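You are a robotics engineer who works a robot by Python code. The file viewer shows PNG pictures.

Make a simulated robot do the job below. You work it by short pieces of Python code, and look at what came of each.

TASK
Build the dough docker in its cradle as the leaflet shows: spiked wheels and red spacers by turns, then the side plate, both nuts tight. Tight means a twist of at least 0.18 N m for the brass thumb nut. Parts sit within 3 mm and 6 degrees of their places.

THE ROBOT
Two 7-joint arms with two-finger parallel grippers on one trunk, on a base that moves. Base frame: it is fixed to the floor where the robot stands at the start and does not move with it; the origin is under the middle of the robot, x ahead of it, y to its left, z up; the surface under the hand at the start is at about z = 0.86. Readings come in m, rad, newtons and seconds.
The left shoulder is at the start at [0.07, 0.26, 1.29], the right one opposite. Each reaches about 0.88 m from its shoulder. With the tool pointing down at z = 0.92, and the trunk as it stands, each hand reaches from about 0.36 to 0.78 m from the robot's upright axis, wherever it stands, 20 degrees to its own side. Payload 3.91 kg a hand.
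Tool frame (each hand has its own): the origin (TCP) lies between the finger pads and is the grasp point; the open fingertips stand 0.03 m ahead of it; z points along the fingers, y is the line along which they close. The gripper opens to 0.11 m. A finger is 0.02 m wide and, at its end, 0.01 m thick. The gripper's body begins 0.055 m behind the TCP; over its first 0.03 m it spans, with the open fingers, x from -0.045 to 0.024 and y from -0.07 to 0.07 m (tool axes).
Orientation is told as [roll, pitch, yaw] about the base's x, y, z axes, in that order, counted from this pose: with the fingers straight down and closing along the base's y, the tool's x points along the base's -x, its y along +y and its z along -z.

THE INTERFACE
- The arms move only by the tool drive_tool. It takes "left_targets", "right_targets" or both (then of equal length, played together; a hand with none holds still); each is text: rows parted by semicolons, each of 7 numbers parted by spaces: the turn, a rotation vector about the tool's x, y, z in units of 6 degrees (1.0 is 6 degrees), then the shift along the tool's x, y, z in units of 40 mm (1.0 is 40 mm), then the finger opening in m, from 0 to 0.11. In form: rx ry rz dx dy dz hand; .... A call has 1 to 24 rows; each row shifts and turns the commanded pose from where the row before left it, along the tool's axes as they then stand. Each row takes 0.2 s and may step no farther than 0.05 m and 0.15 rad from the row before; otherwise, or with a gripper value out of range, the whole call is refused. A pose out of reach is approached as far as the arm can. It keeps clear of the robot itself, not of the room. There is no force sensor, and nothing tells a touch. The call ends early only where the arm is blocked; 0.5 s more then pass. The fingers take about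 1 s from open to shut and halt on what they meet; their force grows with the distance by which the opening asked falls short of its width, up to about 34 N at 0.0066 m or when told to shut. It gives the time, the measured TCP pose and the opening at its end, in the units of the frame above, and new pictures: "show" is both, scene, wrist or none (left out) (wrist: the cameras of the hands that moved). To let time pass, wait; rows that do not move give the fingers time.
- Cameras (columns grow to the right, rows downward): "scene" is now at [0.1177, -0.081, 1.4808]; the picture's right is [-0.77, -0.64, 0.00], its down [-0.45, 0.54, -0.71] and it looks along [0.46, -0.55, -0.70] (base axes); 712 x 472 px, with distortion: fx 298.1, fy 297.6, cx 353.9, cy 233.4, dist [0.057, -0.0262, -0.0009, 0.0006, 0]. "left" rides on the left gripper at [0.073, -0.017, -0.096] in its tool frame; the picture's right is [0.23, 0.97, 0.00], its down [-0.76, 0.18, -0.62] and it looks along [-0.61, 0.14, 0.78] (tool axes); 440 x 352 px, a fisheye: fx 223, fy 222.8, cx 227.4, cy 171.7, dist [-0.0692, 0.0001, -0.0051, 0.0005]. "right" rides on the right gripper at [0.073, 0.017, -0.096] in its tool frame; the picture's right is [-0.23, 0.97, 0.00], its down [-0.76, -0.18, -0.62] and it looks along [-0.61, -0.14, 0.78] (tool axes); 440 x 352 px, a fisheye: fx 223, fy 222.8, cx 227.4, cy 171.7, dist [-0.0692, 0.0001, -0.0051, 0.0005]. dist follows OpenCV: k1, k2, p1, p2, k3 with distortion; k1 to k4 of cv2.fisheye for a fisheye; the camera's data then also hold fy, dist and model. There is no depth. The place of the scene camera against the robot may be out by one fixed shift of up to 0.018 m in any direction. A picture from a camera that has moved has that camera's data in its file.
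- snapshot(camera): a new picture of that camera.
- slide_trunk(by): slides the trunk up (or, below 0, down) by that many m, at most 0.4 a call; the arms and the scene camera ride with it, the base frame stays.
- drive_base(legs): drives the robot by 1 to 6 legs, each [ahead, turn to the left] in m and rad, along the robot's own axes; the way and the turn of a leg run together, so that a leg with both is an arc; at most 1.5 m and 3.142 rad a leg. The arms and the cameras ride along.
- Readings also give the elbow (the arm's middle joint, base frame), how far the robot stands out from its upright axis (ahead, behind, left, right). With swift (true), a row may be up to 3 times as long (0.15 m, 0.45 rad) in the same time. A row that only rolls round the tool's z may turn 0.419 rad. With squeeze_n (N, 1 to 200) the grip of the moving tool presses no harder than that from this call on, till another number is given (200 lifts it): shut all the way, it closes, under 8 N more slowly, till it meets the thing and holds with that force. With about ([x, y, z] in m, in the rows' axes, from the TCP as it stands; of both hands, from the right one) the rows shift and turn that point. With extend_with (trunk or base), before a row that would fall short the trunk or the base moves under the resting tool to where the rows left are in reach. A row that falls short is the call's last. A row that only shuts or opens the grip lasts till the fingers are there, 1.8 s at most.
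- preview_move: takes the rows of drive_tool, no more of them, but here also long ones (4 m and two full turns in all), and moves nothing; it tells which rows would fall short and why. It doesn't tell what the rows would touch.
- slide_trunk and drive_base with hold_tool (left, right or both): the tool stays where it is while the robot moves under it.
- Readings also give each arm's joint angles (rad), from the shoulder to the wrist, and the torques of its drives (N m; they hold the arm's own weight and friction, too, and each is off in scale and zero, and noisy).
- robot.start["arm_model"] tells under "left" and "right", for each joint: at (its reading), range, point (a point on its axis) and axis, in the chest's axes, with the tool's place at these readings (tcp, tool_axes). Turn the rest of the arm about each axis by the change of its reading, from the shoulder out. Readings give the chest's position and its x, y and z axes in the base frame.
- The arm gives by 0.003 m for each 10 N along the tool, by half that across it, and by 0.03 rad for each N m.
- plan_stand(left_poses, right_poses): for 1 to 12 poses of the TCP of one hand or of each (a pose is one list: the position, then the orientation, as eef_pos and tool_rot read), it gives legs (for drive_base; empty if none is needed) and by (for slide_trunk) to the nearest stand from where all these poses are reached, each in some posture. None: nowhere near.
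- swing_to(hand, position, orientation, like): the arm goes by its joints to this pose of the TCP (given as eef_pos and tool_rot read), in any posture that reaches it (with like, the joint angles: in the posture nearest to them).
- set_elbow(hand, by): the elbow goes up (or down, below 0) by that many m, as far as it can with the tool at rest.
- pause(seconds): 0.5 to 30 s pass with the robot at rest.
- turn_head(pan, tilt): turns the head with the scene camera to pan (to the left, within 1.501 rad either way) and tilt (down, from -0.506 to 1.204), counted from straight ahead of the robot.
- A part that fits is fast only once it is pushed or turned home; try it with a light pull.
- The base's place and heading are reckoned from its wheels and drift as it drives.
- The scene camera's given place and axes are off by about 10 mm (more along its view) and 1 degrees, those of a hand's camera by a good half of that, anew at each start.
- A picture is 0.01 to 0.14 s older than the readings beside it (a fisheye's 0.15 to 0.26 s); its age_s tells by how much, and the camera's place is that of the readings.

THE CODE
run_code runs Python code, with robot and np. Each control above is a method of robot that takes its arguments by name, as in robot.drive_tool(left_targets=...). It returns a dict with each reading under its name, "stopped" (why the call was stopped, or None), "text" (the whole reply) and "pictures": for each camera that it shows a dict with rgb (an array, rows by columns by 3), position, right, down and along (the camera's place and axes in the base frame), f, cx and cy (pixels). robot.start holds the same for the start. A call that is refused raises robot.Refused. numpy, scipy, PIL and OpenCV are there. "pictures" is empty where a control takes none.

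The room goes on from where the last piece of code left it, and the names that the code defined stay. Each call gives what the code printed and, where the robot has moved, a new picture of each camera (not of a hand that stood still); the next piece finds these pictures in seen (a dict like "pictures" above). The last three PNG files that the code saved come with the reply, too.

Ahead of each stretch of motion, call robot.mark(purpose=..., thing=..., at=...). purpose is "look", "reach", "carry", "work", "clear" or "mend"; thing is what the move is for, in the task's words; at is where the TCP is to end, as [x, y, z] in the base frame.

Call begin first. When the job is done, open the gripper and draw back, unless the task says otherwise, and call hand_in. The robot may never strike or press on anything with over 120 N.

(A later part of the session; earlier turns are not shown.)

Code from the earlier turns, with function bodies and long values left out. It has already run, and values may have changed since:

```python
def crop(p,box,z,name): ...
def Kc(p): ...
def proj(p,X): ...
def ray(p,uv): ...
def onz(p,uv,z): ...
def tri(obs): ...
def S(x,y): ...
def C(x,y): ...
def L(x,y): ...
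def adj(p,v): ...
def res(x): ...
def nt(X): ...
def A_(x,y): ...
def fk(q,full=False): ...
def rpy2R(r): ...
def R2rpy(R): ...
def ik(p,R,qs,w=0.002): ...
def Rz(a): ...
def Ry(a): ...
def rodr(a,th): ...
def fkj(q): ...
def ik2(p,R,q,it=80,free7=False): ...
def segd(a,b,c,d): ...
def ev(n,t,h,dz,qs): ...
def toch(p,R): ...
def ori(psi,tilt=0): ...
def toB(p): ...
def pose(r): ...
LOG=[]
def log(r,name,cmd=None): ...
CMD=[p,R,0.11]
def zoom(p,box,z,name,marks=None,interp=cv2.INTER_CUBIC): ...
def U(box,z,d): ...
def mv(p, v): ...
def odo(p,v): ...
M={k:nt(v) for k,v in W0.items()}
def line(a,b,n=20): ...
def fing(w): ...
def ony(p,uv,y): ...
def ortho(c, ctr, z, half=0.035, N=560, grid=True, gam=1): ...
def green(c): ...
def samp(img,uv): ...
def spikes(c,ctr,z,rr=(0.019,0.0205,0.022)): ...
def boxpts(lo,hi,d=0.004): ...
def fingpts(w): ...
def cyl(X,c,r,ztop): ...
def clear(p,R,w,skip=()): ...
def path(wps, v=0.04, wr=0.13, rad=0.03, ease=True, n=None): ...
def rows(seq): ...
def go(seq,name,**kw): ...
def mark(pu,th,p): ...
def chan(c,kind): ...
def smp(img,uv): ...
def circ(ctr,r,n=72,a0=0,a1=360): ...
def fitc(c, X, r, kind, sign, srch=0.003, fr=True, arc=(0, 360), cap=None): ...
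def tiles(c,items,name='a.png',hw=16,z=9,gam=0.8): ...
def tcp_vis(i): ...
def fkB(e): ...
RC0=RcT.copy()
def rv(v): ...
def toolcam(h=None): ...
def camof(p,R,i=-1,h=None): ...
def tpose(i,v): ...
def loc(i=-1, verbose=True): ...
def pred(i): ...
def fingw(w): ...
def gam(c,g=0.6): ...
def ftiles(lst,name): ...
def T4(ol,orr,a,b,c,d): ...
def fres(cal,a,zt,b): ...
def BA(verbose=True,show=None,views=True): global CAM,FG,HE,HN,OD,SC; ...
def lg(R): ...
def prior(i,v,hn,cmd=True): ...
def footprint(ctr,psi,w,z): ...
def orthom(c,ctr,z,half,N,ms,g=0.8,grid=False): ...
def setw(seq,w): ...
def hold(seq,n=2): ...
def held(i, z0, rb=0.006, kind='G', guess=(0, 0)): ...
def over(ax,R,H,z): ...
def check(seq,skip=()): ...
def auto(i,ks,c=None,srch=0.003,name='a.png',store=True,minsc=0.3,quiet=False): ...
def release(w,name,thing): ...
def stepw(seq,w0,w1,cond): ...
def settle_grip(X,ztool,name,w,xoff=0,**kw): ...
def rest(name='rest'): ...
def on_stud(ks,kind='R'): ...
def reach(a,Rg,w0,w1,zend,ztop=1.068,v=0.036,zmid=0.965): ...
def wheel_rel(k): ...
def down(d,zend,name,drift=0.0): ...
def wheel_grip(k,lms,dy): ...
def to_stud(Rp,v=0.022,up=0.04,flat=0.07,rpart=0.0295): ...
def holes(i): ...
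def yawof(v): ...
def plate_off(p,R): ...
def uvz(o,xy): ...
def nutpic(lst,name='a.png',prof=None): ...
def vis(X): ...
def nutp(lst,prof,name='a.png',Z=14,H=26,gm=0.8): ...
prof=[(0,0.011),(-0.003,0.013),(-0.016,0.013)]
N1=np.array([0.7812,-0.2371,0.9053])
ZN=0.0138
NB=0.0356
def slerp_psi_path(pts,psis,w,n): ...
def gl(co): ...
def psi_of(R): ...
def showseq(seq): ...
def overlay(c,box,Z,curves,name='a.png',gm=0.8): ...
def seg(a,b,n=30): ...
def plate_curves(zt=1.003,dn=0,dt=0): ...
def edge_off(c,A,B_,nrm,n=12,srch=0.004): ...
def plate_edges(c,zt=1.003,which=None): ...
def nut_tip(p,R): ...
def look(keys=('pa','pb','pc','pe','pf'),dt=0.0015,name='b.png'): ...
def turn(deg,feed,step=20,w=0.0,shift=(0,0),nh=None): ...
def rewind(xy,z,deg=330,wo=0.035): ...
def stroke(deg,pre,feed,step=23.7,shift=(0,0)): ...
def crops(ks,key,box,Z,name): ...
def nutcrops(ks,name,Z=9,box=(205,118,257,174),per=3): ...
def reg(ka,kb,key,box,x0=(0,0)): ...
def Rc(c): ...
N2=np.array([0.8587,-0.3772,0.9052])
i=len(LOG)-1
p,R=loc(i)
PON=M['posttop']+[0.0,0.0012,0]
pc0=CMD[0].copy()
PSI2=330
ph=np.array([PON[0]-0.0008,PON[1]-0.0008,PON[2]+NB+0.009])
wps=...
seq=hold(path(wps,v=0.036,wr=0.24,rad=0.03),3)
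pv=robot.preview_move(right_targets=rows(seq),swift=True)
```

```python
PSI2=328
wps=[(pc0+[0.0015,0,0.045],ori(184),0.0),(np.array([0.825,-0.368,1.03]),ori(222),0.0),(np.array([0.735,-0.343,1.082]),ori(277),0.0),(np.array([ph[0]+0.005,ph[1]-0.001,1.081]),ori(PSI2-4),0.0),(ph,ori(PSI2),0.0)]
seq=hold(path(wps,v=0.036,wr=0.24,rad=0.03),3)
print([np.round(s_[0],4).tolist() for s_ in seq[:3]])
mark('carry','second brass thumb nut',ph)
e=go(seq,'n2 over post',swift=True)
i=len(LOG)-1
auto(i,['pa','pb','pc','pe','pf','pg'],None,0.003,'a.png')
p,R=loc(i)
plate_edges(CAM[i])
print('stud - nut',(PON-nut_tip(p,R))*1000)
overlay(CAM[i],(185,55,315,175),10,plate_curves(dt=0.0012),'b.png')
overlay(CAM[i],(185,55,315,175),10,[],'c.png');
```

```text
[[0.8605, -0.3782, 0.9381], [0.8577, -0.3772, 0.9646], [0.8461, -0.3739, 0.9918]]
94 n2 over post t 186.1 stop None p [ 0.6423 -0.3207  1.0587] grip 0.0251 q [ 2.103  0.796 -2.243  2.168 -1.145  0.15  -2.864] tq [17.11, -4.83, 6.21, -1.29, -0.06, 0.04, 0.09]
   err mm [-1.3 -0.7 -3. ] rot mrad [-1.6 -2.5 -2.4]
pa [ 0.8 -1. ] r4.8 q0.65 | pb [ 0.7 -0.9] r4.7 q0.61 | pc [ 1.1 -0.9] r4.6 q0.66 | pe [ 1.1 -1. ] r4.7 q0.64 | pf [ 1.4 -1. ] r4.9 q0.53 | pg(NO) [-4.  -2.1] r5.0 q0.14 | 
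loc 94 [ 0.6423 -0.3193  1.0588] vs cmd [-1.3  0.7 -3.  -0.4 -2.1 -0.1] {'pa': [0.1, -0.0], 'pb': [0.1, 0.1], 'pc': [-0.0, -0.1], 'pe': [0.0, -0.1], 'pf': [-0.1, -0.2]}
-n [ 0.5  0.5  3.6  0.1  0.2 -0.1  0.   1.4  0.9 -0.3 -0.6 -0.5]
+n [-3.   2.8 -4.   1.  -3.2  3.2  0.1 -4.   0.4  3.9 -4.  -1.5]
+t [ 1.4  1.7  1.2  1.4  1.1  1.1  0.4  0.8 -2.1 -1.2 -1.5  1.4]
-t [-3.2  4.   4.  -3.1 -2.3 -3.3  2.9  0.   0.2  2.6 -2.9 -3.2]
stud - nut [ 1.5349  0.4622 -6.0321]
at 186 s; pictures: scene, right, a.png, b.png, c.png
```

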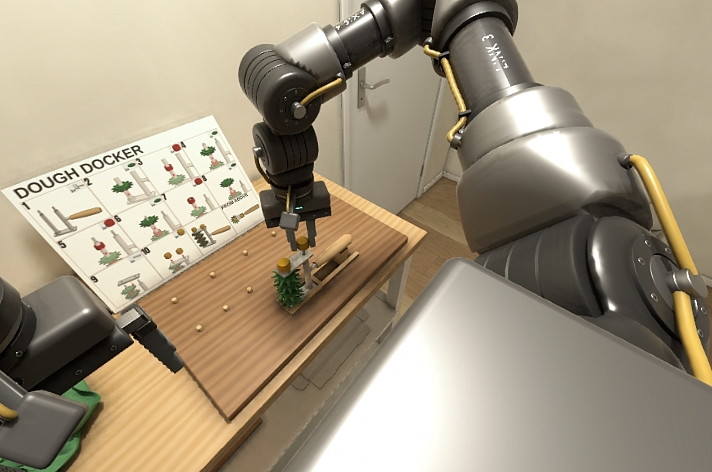

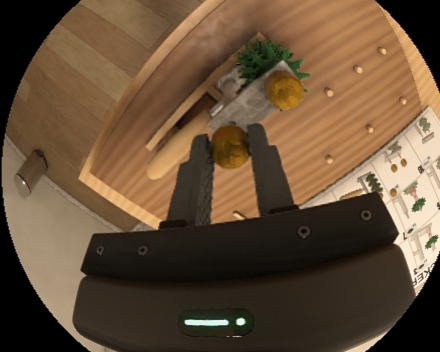

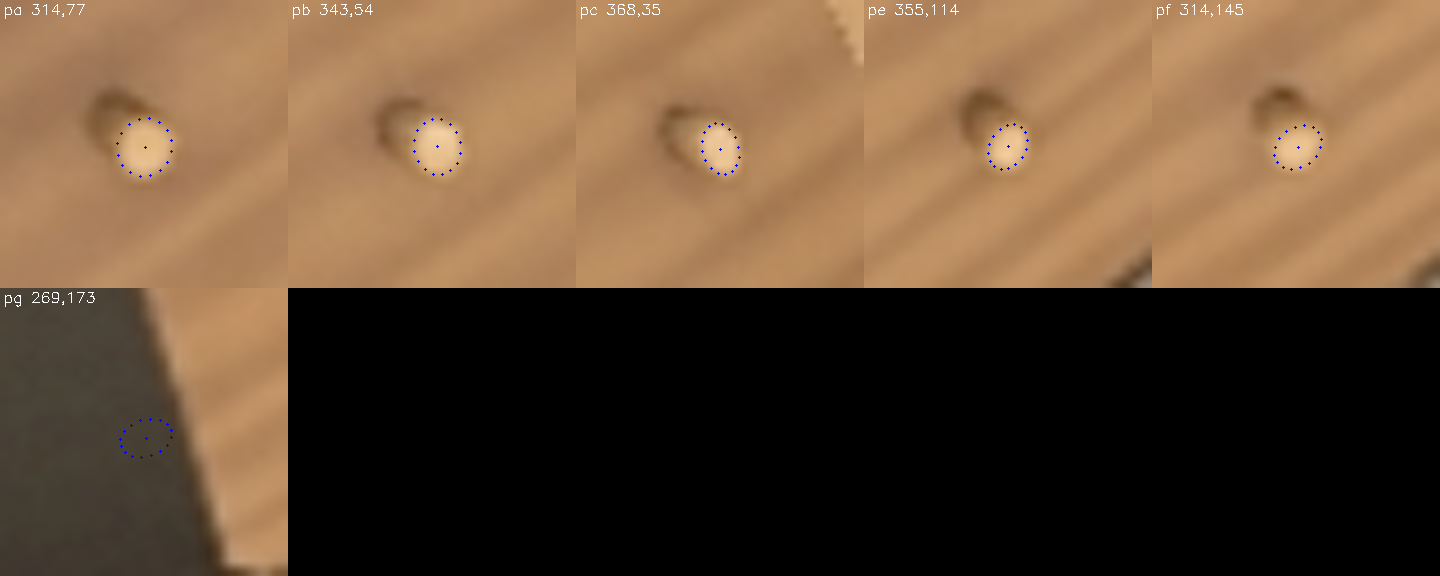

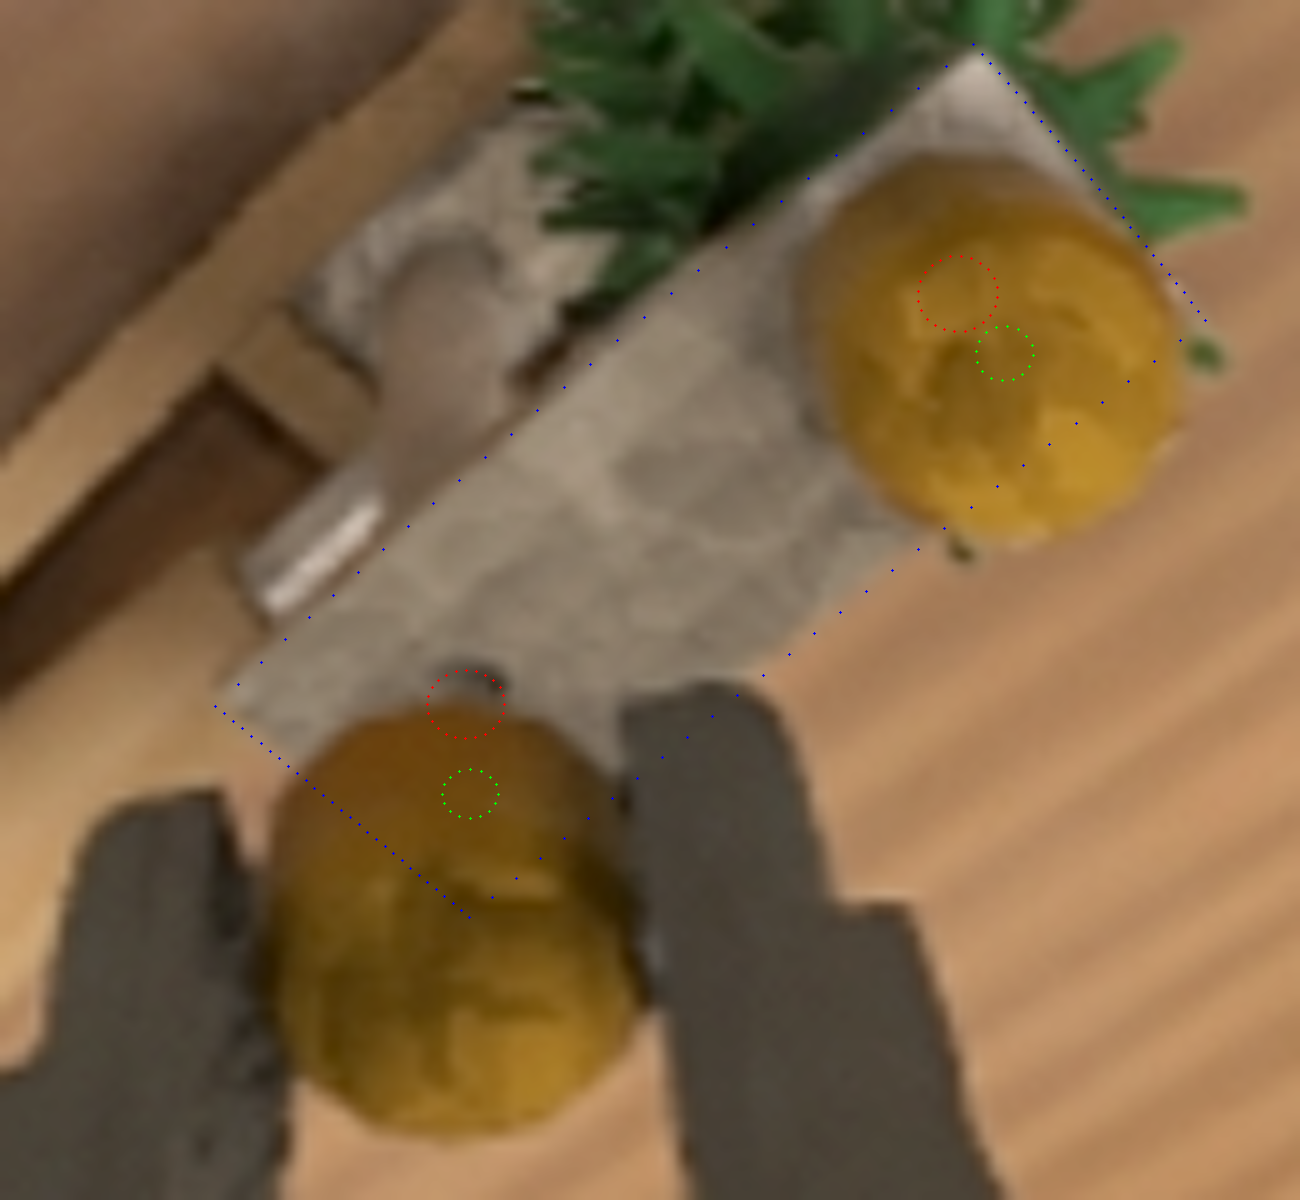

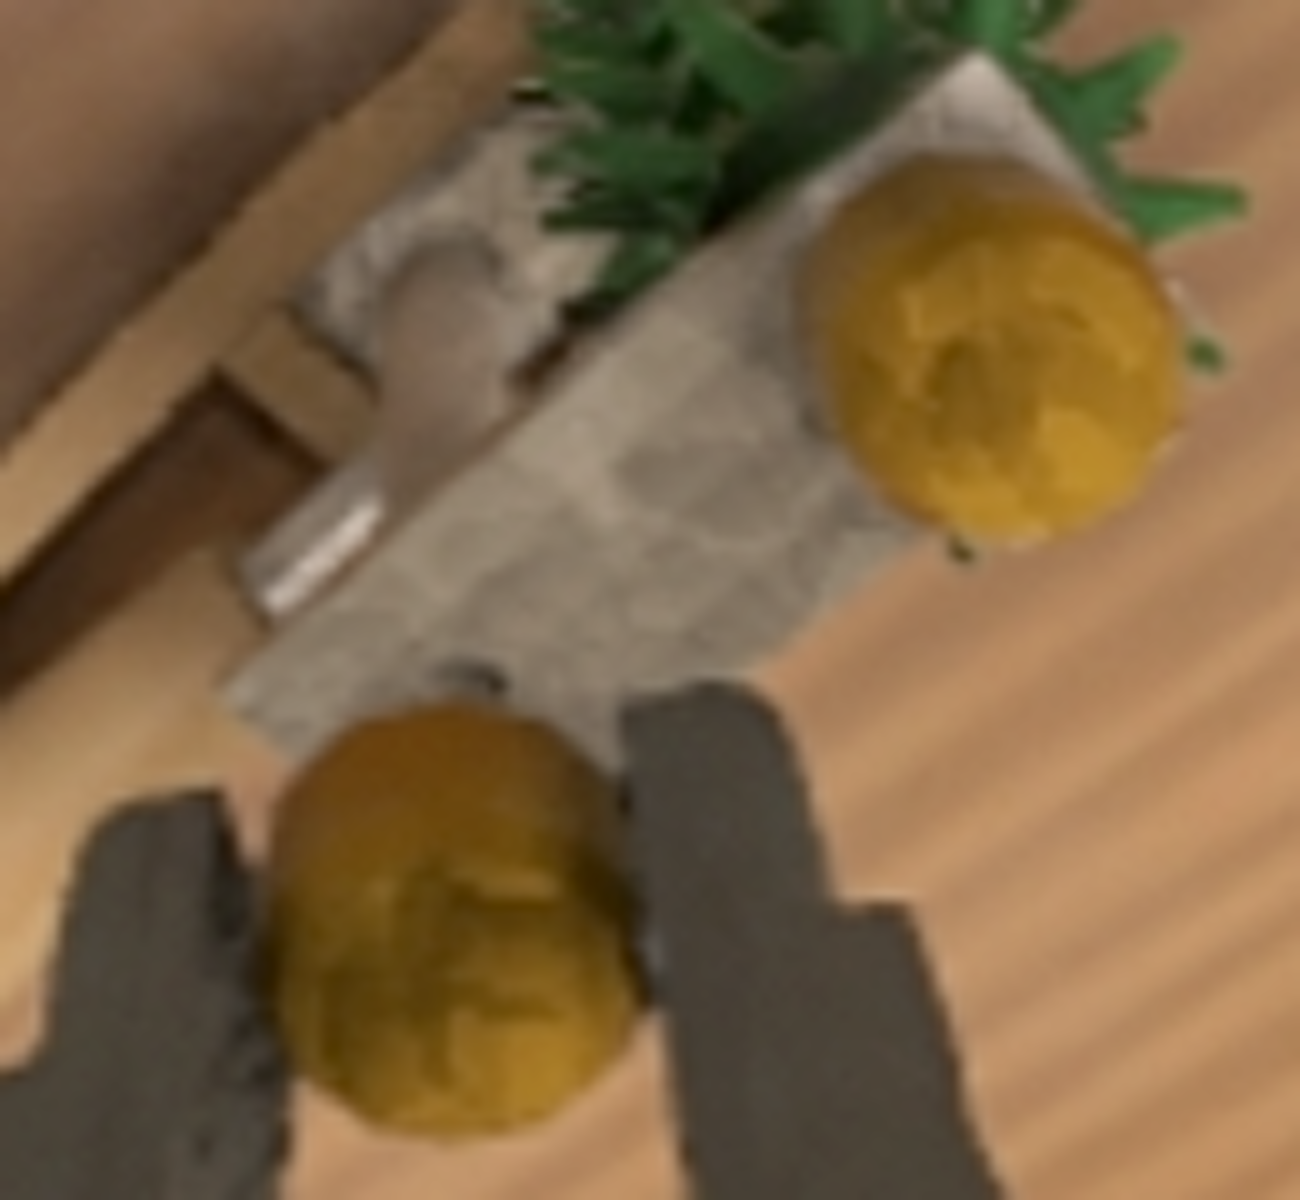

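```python
tg_=np.array([0.6443,-0.3195,1.0560])
mark('carry','second brass thumb nut',tg_)
seq=[(np.array([tg_[0],tg_[1],1.0595]),CMD[1],0.0),(tg_,CMD[1],0.0)]
e=go(hold(seq,2),'n2 at tip')
i=len(LOG)-1
auto(i,['pa','pb','pc','pe','pf'],None,0.003,'a.png')
p,R=loc(i)
plate_edges(CAM[i],which=['-n','+t'])
print('stud - nut',(PON-nut_tip(p,R))*1000)
overlay(CAM[i],(185,55,315,175),10,plate_curves(dt=0.0012),'b.png');
```

```text
95 n2 at tip t 187.0 stop None p [ 0.6435 -0.3204  1.0531] grip 0.0251 q [ 2.089  0.794 -2.246  2.161 -1.14   0.14  -2.868] tq [17.49, -4.01, 6.13, -1.01, -0.05, -0.02, 0.06]
   err mm [-0.8 -0.9 -2.9] rot mrad [-1.6 -2.5 -2.4]
pa [ 0.5 -0.6] r4.6 q0.63 | pb [ 0.7 -0.6] r4.6 q0.64 | pc [ 0.7 -0.4] r4.7 q0.65 | pe [ 1.1 -0.1] r4.8 q0.60 | pf [ 1.2 -0.4] r4.6 q0.60 | 
loc 95 [ 0.6433 -0.3194  1.0537] vs cmd [-1.   0.1 -2.3 -1.1 -0.8 -1.3] {'pa': [0.2, 0.0], 'pb': [0.1, -0.1], 'pc': [0.0, -0.1], 'pe': [-0.2, -0.0], 'pf': [-0.1, -0.1]}
-n [ 0.4  0.4  3.5 -0.4  0.2  0.1  2.4  1.3 -0.4  1.  -0.4 -0.5]
+t [ 1.4  1.4  1.5  1.1  0.9  1.   1.1  1.3  1.3  2.2 -1.1 -1.5]
stud - nut [ 0.5506  0.5734 -1.0102]
at 187 s; pictures: scene, right, a.png, b.png
```

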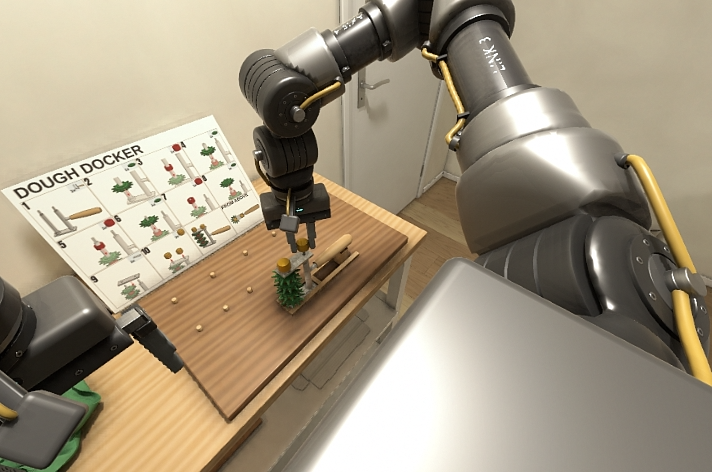

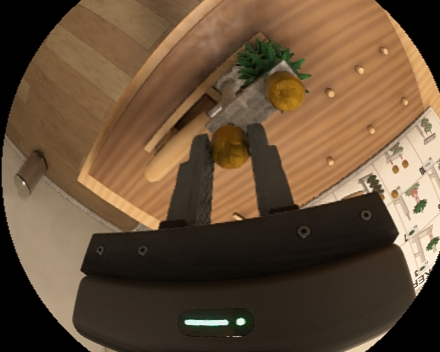

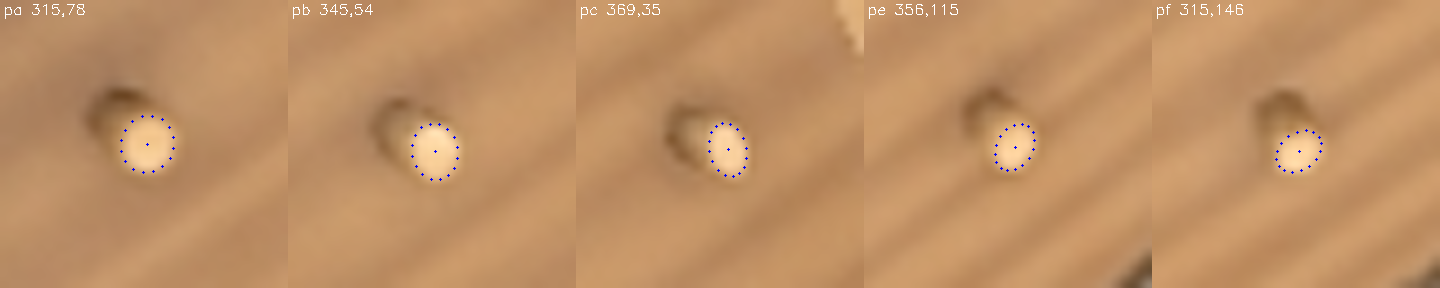

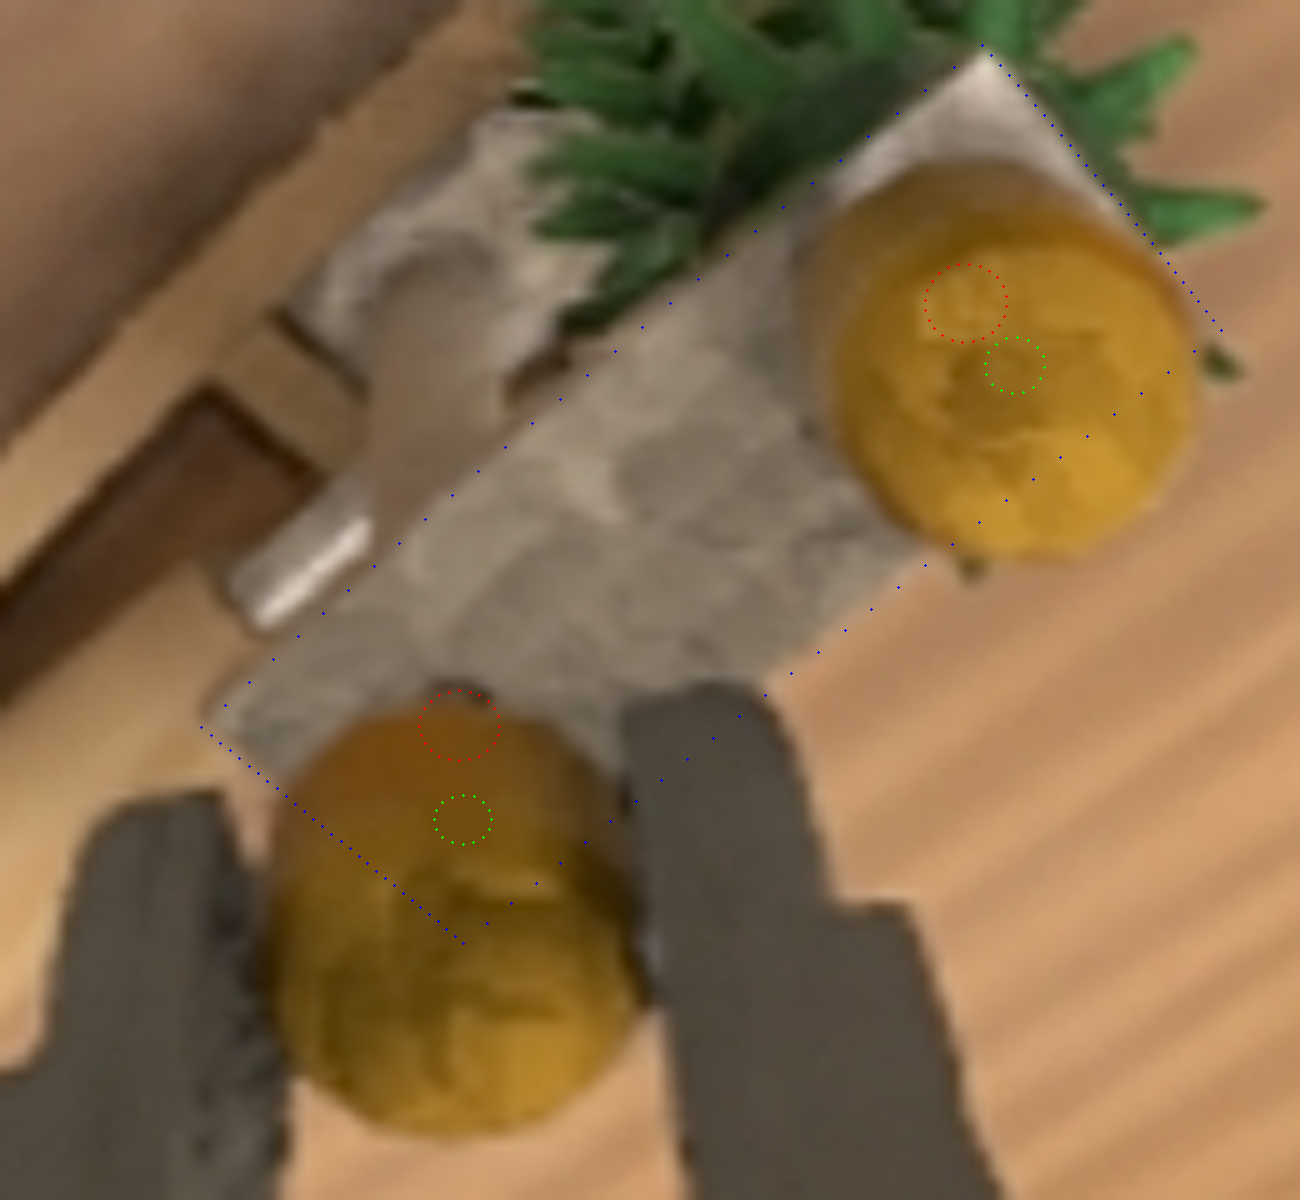

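```python
xy=np.array([0.6446,-0.3194])
seq=[(np.array([xy[0],xy[1],z_]),CMD[1],0.0) for z_ in (1.0535,1.0505,1.0465,1.0430,1.0412)]
mark('carry','second brass thumb nut',seq[-1][0])
e=go(hold(seq,2),'n2 lower')
i=len(LOG)-1
auto(i,['pa','pb','pc','pe','pf'],None,0.003,'a.png')
p,R=loc(i)
plate_edges(CAM[i],which=['-n','+t'])
print('stud - nut',(PON-nut_tip(p,R))*1000)
overlay(CAM[i],(185,55,315,175),10,plate_curves(dt=0.0012),'b.png');
```

```text
96 n2 lower t 188.5 stop None p [ 0.6427 -0.3202  1.0415] grip 0.0251 q [ 2.056  0.792 -2.25   2.154 -1.126  0.11  -2.873] tq [15.93, -4.57, 5.42, -0.45, 0.1, -0.03, 0.08]
   err mm [-1.9 -0.8  0.3] rot mrad [-1.6 -2.5 -2.4]
pa [ 0.1 -0.7] r4.8 q0.61 | pb [-0.1 -0.6] r4.5 q0.63 | pc [ 0.  -0.9] r4.7 q0.63 | pe [-0.1 -0.5] r4.8 q0.59 | pf [-0.  -0.6] r4.8 q0.58 | 
loc 96 [ 0.6439 -0.319   1.0416] vs cmd [-0.7  0.4  0.4 -1.6 -0.6 -1.3] {'pa': [0.0, -0.1], 'pb': [0.0, 0.1], 'pc': [0.1, -0.1], 'pe': [-0.0, 0.0], 'pf': [0.0, -0.0]}
-n [ 1.7  1.3  4.   4.  -0.6 -1.1  3.1  1.1  0.6 -0.8 -0.6 -1. ]
+t [ 1.6  1.7  1.7  2.   2.2  1.8  1.7  1.6  1.7 -1.3 -0.5 -0.8]
stud - nut [-0.0197  0.1999 11.094 ]
at 189 s; pictures: scene, right, a.png, b.png
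```

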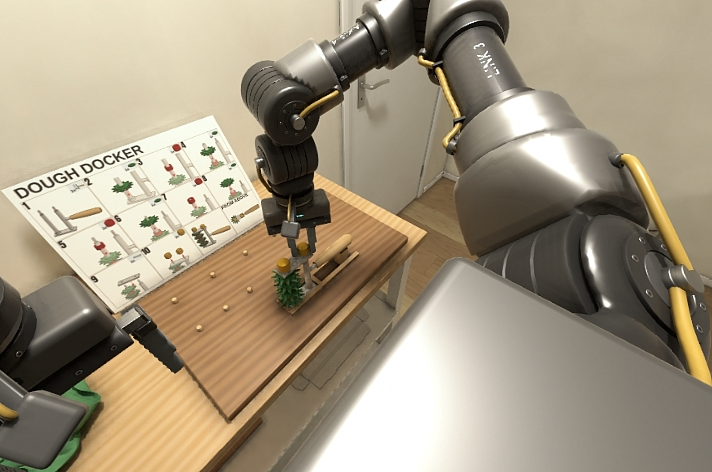

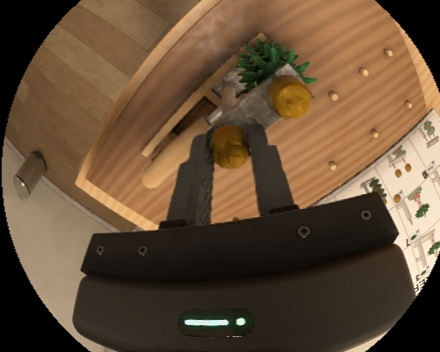

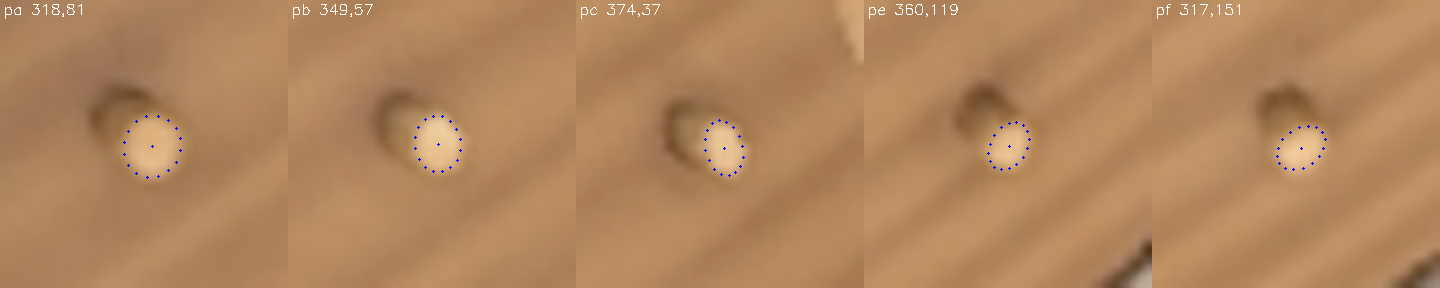

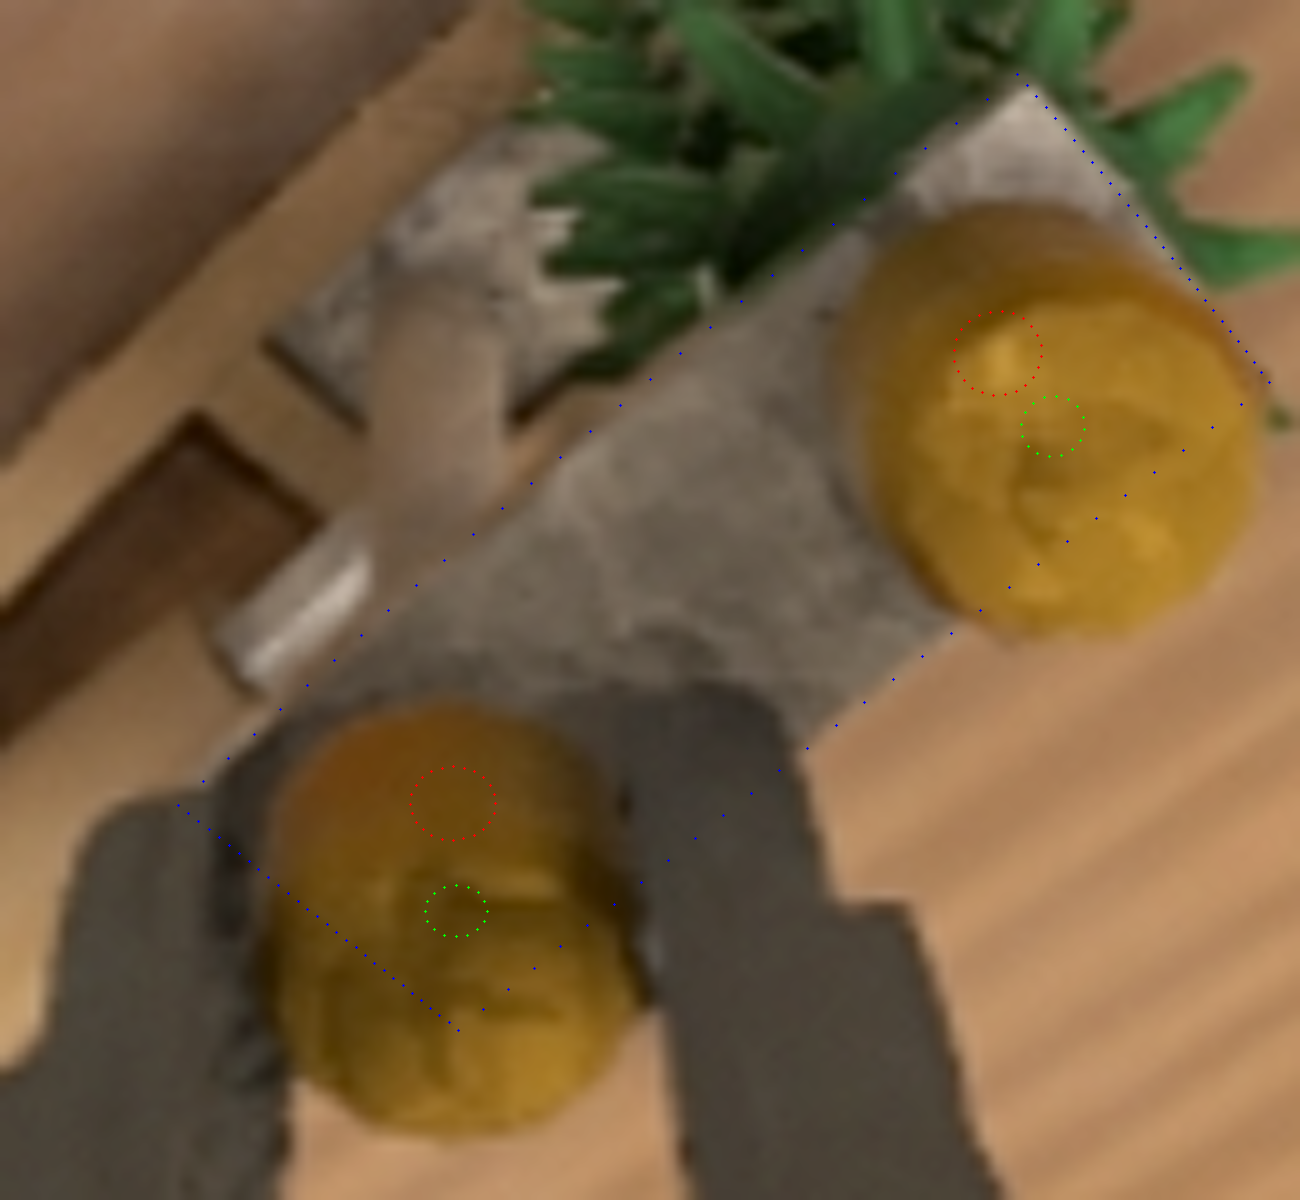

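```python
seq=stroke(330,0.0008,0.0010)
mark('work','second brass thumb nut',seq[-1][0])
e=go(hold(seq,3),'n2 stroke 1')
i=len(LOG)-1
auto(i,['pa','pb','pc','pe','pf','pg'],None,0.003,'a.png')
p,R=loc(i)
print('stud - nut',(PON-nut_tip(p,R))*1000)
overlay(CAM[i],(185,85,335,185),8,plate_curves(dt=0.0012),'b.png')
zoom(LOG[-1]['scene'],(255,215,345,315),10,'c.png')
```

```text
97 n2 stroke 1 t 192.0 stop None p [ 0.6431 -0.3202  1.0419] grip 0.0251 q [ 1.915  0.85  -2.025  2.15  -1.29   0.08   2.88 ] tq [14.55, -3.93, 5.47, 0.39, 0.36, 0.21, 0.11]
   err mm [-1.4 -0.5  2.5] rot mrad [-1.2 -5.  -5. ]
pa(NO) [0.6 1.4] r4.5 q0.17 | pb [1.8 0.1] r5.0 q0.57 | pc [1.9 1. ] r4.7 q0.60 | pe [2.3 0.2] r4.8 q0.57 | pf(NO) [-0.9 -1.8] r3.8 q0.09 | pg [ 1.8 -1.1] r5.0 q0.51 | 
loc 97 [ 0.6429 -0.3193  1.0406] vs cmd [-1.6  0.4  1.2 -1.6 -4.4 -3.7] {'pb': [0.1, -0.1], 'pc': [-0.2, -0.1], 'pe': [-0.1, -0.1], 'pg': [0.2, 0.0]}
stud - nut [ 0.764   0.1834 12.1597]
at 192 s; pictures: scene, right, a.png, b.png, c.png
```

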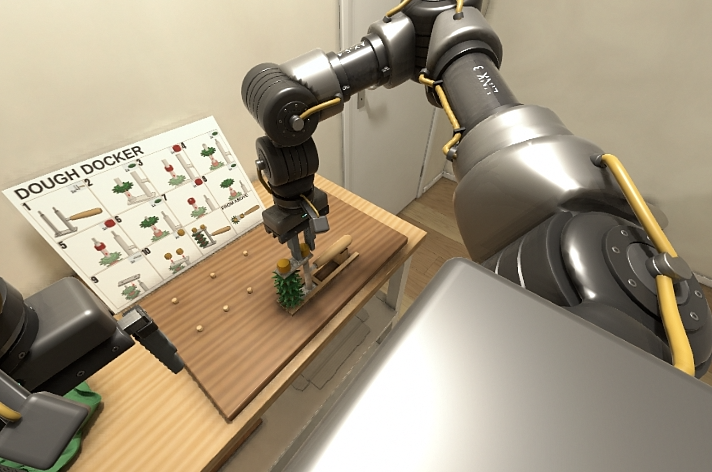

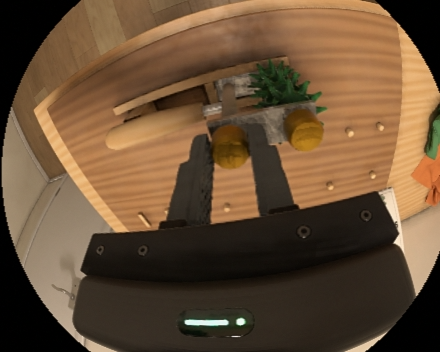

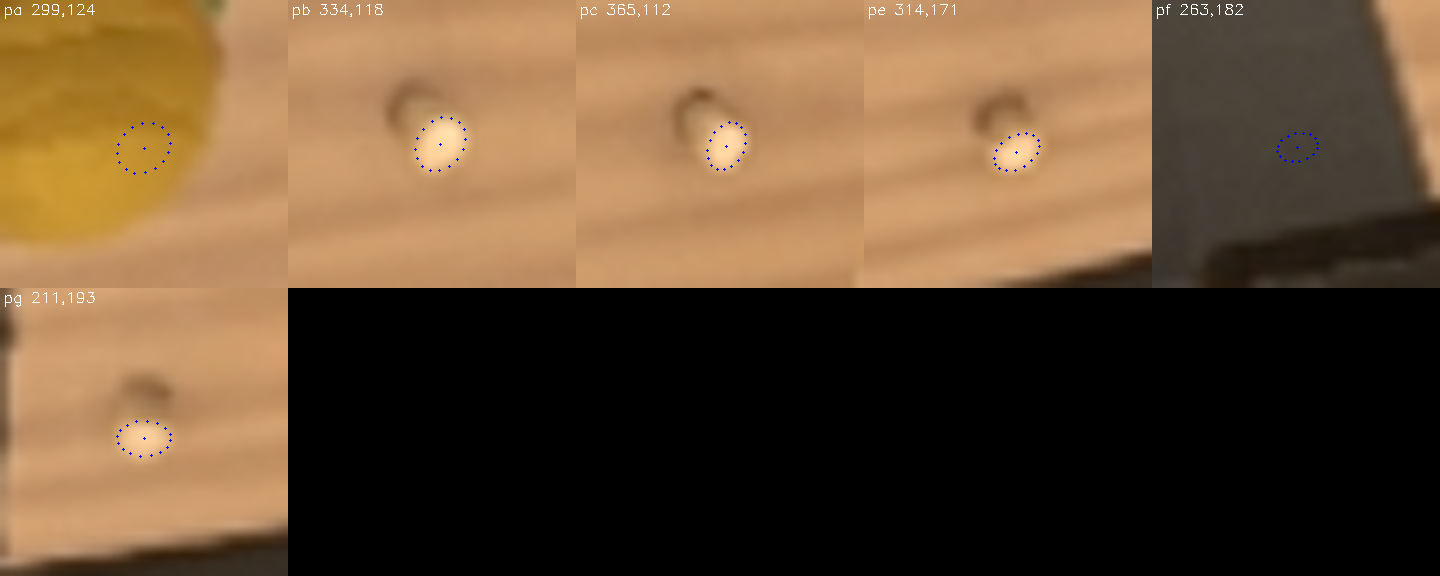

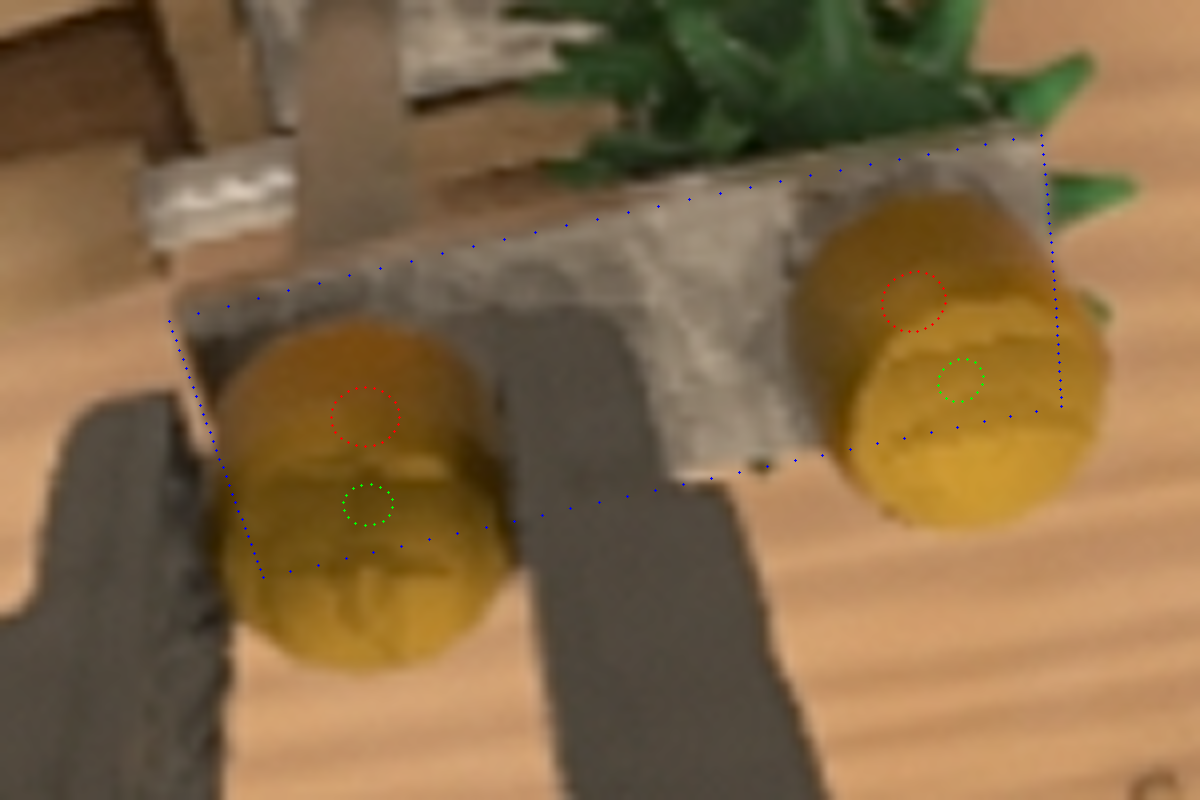

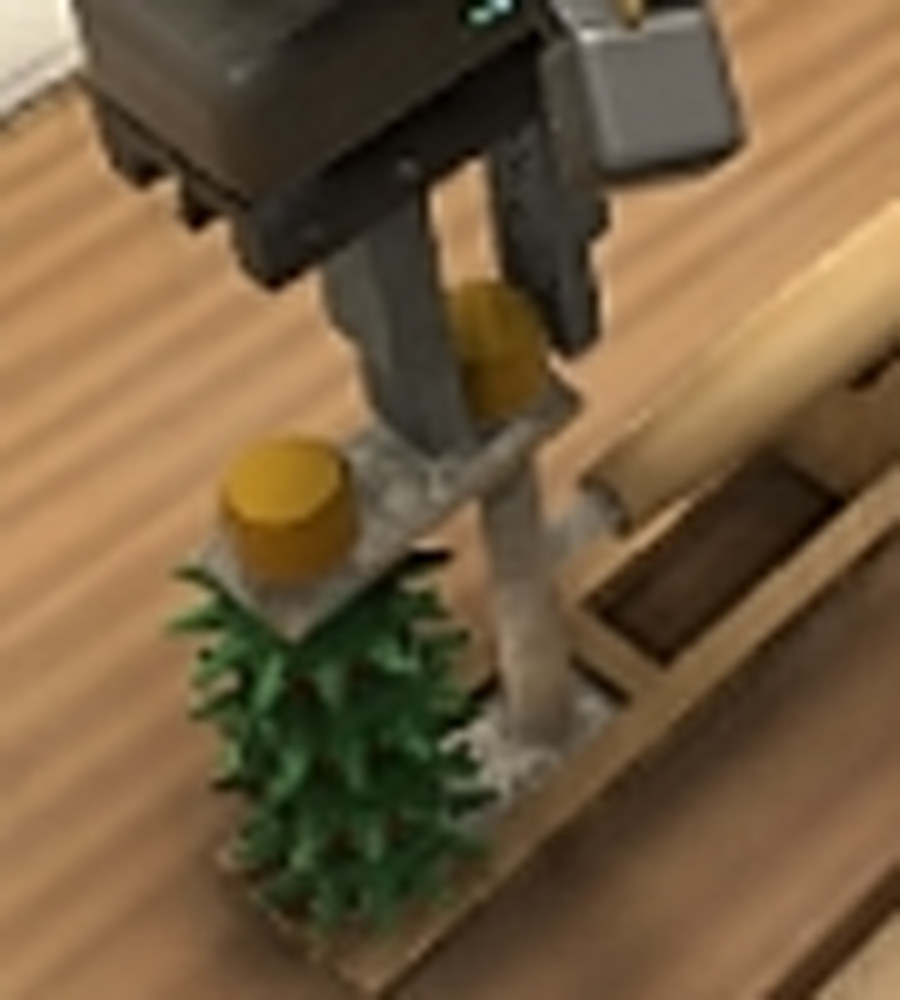

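```python
seq=rewind((0.6448,-0.3197),1.0425)
mark('work','second brass thumb nut',seq[-1][0])
e=go(seq,'n2 regrip 1')
i=len(LOG)-1
auto(i,['pa','pb','pc','pe','pf'],None,0.003,'a.png',quiet=True)
p,R=loc(i)
PC2={'nut far':(218,155,244,172),'nut near':(218,122,244,132),'n1':(275,82,312,120),'ferrule':(204,105,224,126)}
print({k:reg(96,i,'cam',b_).tolist() for k,b_ in PC2.items()})
crops([96,i],'cam',(195,70,315,178),6,'b.png')
```

```text
98 n2 regrip 1 t 196.4 stop None p [ 0.644  -0.3203  1.0414] grip 0.0248 q [ 2.032  0.806 -2.208  2.154 -1.157  0.101 -2.878] tq [16.6, -4.29, 5.88, -0.96, -0.24, 0.05, 0.1]
   err mm [-0.8 -0.6 -1.1] rot mrad [-1.9 -1.2  0.6]
loc 98 [ 0.6439 -0.3193  1.0414] vs cmd [-0.9  0.4 -1.1 -0.6 -2.2  2. ] {'pa': [0.1, -0.1], 'pb': [0.0, 0.1], 'pc': [-0.1, -0.2], 'pe': [-0.1, 0.0], 'pf': [0.0, 0.0]}
{'nut far': [-0.1, -0.88], 'nut near': [0.27, -0.65], 'n1': [0.32, -0.0], 'ferrule': [-0.39, -0.05]}
at 196 s; pictures: scene, right, a.png, b.png
```

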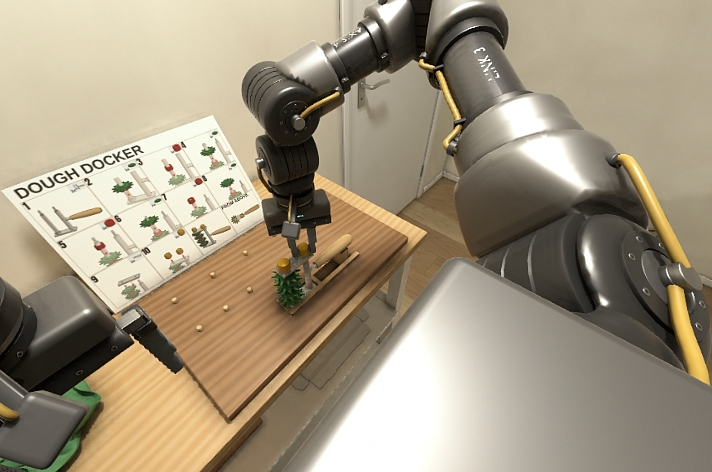

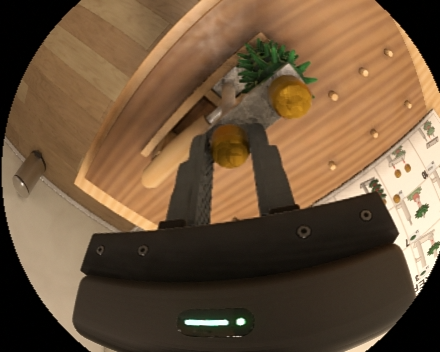

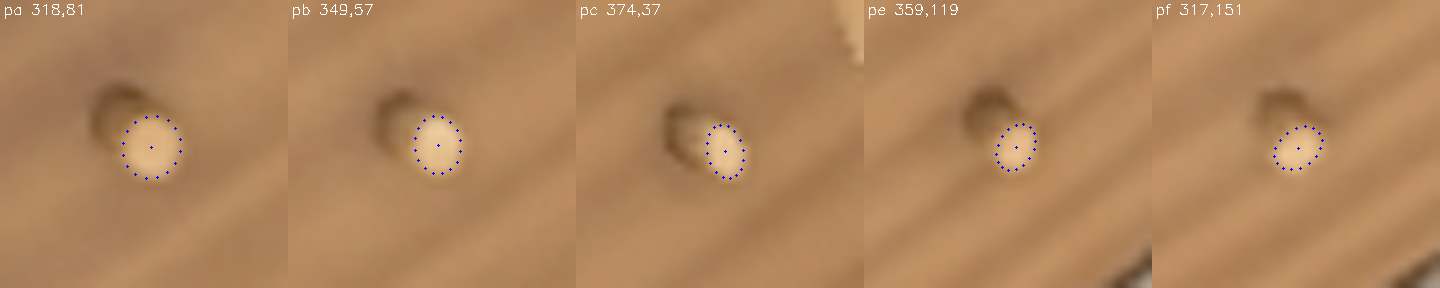

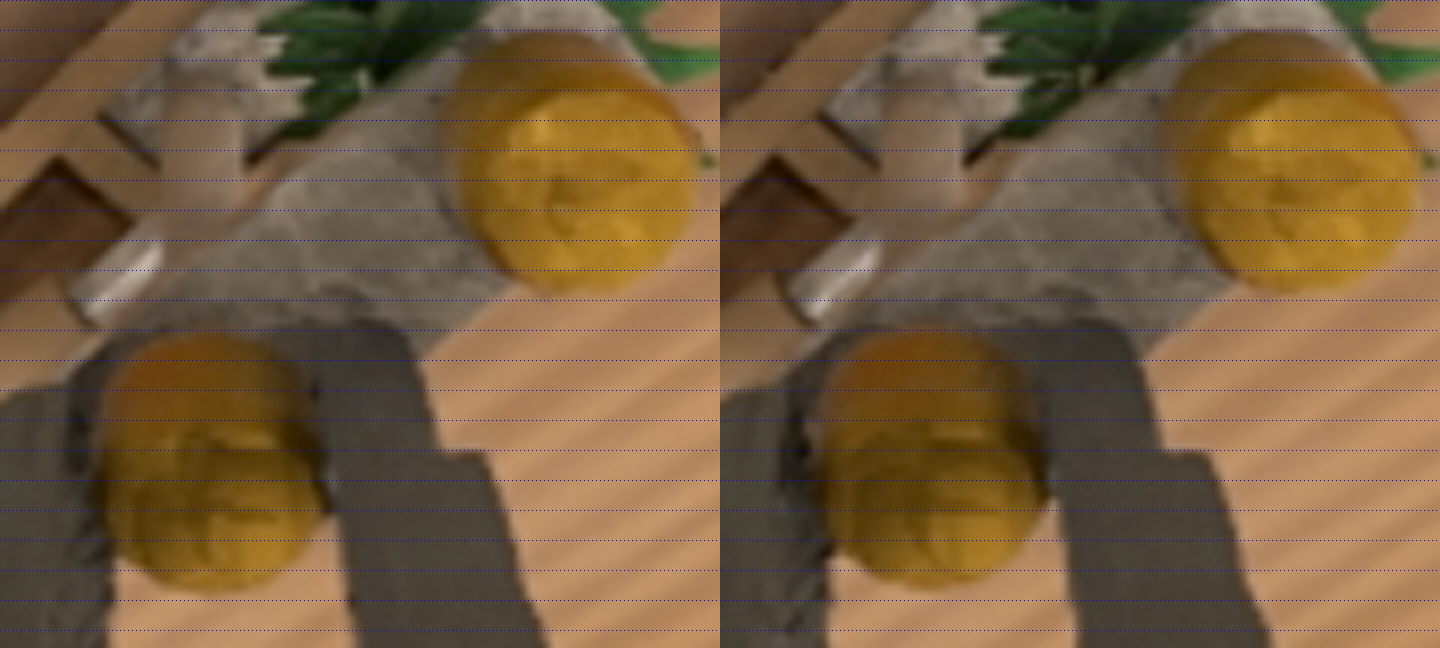

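```python
NH=np.array([-0.0005,0.0,0.015])
def tq7(): return LOG[-1]['r']['right_joint torques'][6]
zc=1.0425
for k_ in (2,3):
    seq=stroke(330,0.0016,0.0010)
    mark('work','second brass thumb nut',seq[-1][0])
    e=go(hold(seq,1),'n2 stroke %d'%k_)
    if tq7()>0.22 or LOG[-1]['r']['stopped'] or abs(LOG[-1]['p'][2]-CMD[0][2])>0.004: print('stop'); break
    zc-=0.0009
    seq=rewind((0.6448,-0.3197),zc)
    mark('work','second brass thumb nut',seq[-1][0])
    e=go(seq,'n2 regrip %d'%k_)
    i=len(LOG)-1
    auto(i,['pa','pb','pc','pe','pf'],None,0.003,'a.png',quiet=True)
    p,R=loc(i)
    rg={k:reg(96,i,'cam',b_).tolist() for k,b_ in PC2.items()}; print(rg)
    if abs(rg['nut far'][1])>2.5 or abs(LOG[-1]['r']['right_grip_width']-0.025)>0.001: print('check grip'); break
crops([96,i],'cam',(195,70,315,178),6,'b.png')
zoom(LOG[-1]['scene'],(255,215,345,315),10,'c.png')
```

```text
99 n2 stroke 2 t 199.7 stop None p [ 0.6433 -0.3202  1.0414] grip 0.0246 q [ 1.918  0.85  -2.03   2.147 -1.285  0.082  2.876] tq [14.31, -2.9, 5.7, 0.31, 0.21, 0.12, 0.07]
   err mm [-1.4 -0.2  1.5] rot mrad [ 1. -1. -2.]
100 n2 regrip 2 t 204.0 stop None p [ 0.6433 -0.3189  1.0395] grip 0.0246 q [ 2.026  0.808 -2.204  2.157 -1.159  0.098 -2.875] tq [17.0, -3.95, 5.97, -0.69, -0.16, 0.0, 0.1]
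   err mm [-1.5  0.8 -2.1] rot mrad [ 1.8 -4.7  2.6]
loc 100 [ 0.6432 -0.3187  1.0394] vs cmd [-1.6  1.  -2.2  1.5 -2.8  1.7] {'pa': [0.1, -0.1], 'pb': [-0.1, -0.0], 'pc': [0.0, -0.1], 'pe': [-0.1, 0.0], 'pf': [-0.0, -0.0]}
{'nut far': [0.3, 1.16], 'nut near': [0.15, 1.0], 'n1': [0.93, 2.51], 'ferrule': [-0.07, 1.63]}
101 n2 stroke 3 t 207.3 stop None p [ 0.6437 -0.3196  1.038 ] grip 0.0246 q [ 1.918  0.853 -2.025  2.147 -1.29   0.089  2.871] tq [14.88, -3.32, 5.68, -0.85, -0.15, -0.08, 0.08]
   err mm [-1.   0.3 -1. ] rot mrad [ 3.  -0.1 -0. ]
102 n2 regrip 3 t 211.9 stop None p [ 0.6442 -0.3214  1.0392] grip 0.0246 q [ 2.026  0.806 -2.217  2.145 -1.148  0.103 -2.887] tq [17.02, -4.05, 6.06, -0.75, -0.2, -0.04, 0.08]
   err mm [-0.6 -1.7 -1.5] rot mrad [1.9 1.2 1.6]
loc 102 [ 0.6443 -0.3198  1.0384] vs cmd [-0.5 -0.1 -2.3  2.3  1.6  3.1] {'pa': [0.1, 0.1], 'pb': [-0.0, 0.1], 'pc': [-0.1, -0.2], 'pe': [-0.1, -0.1], 'pf': [-0.0, -0.2]}
{'nut far': [-0.21, -0.39], 'nut near': [0.53, -0.92], 'n1': [1.71, 0.81], 'ferrule': [-0.34, 0.81]}
at 212 s; pictures: scene, right, a.png, b.png, c.png
```

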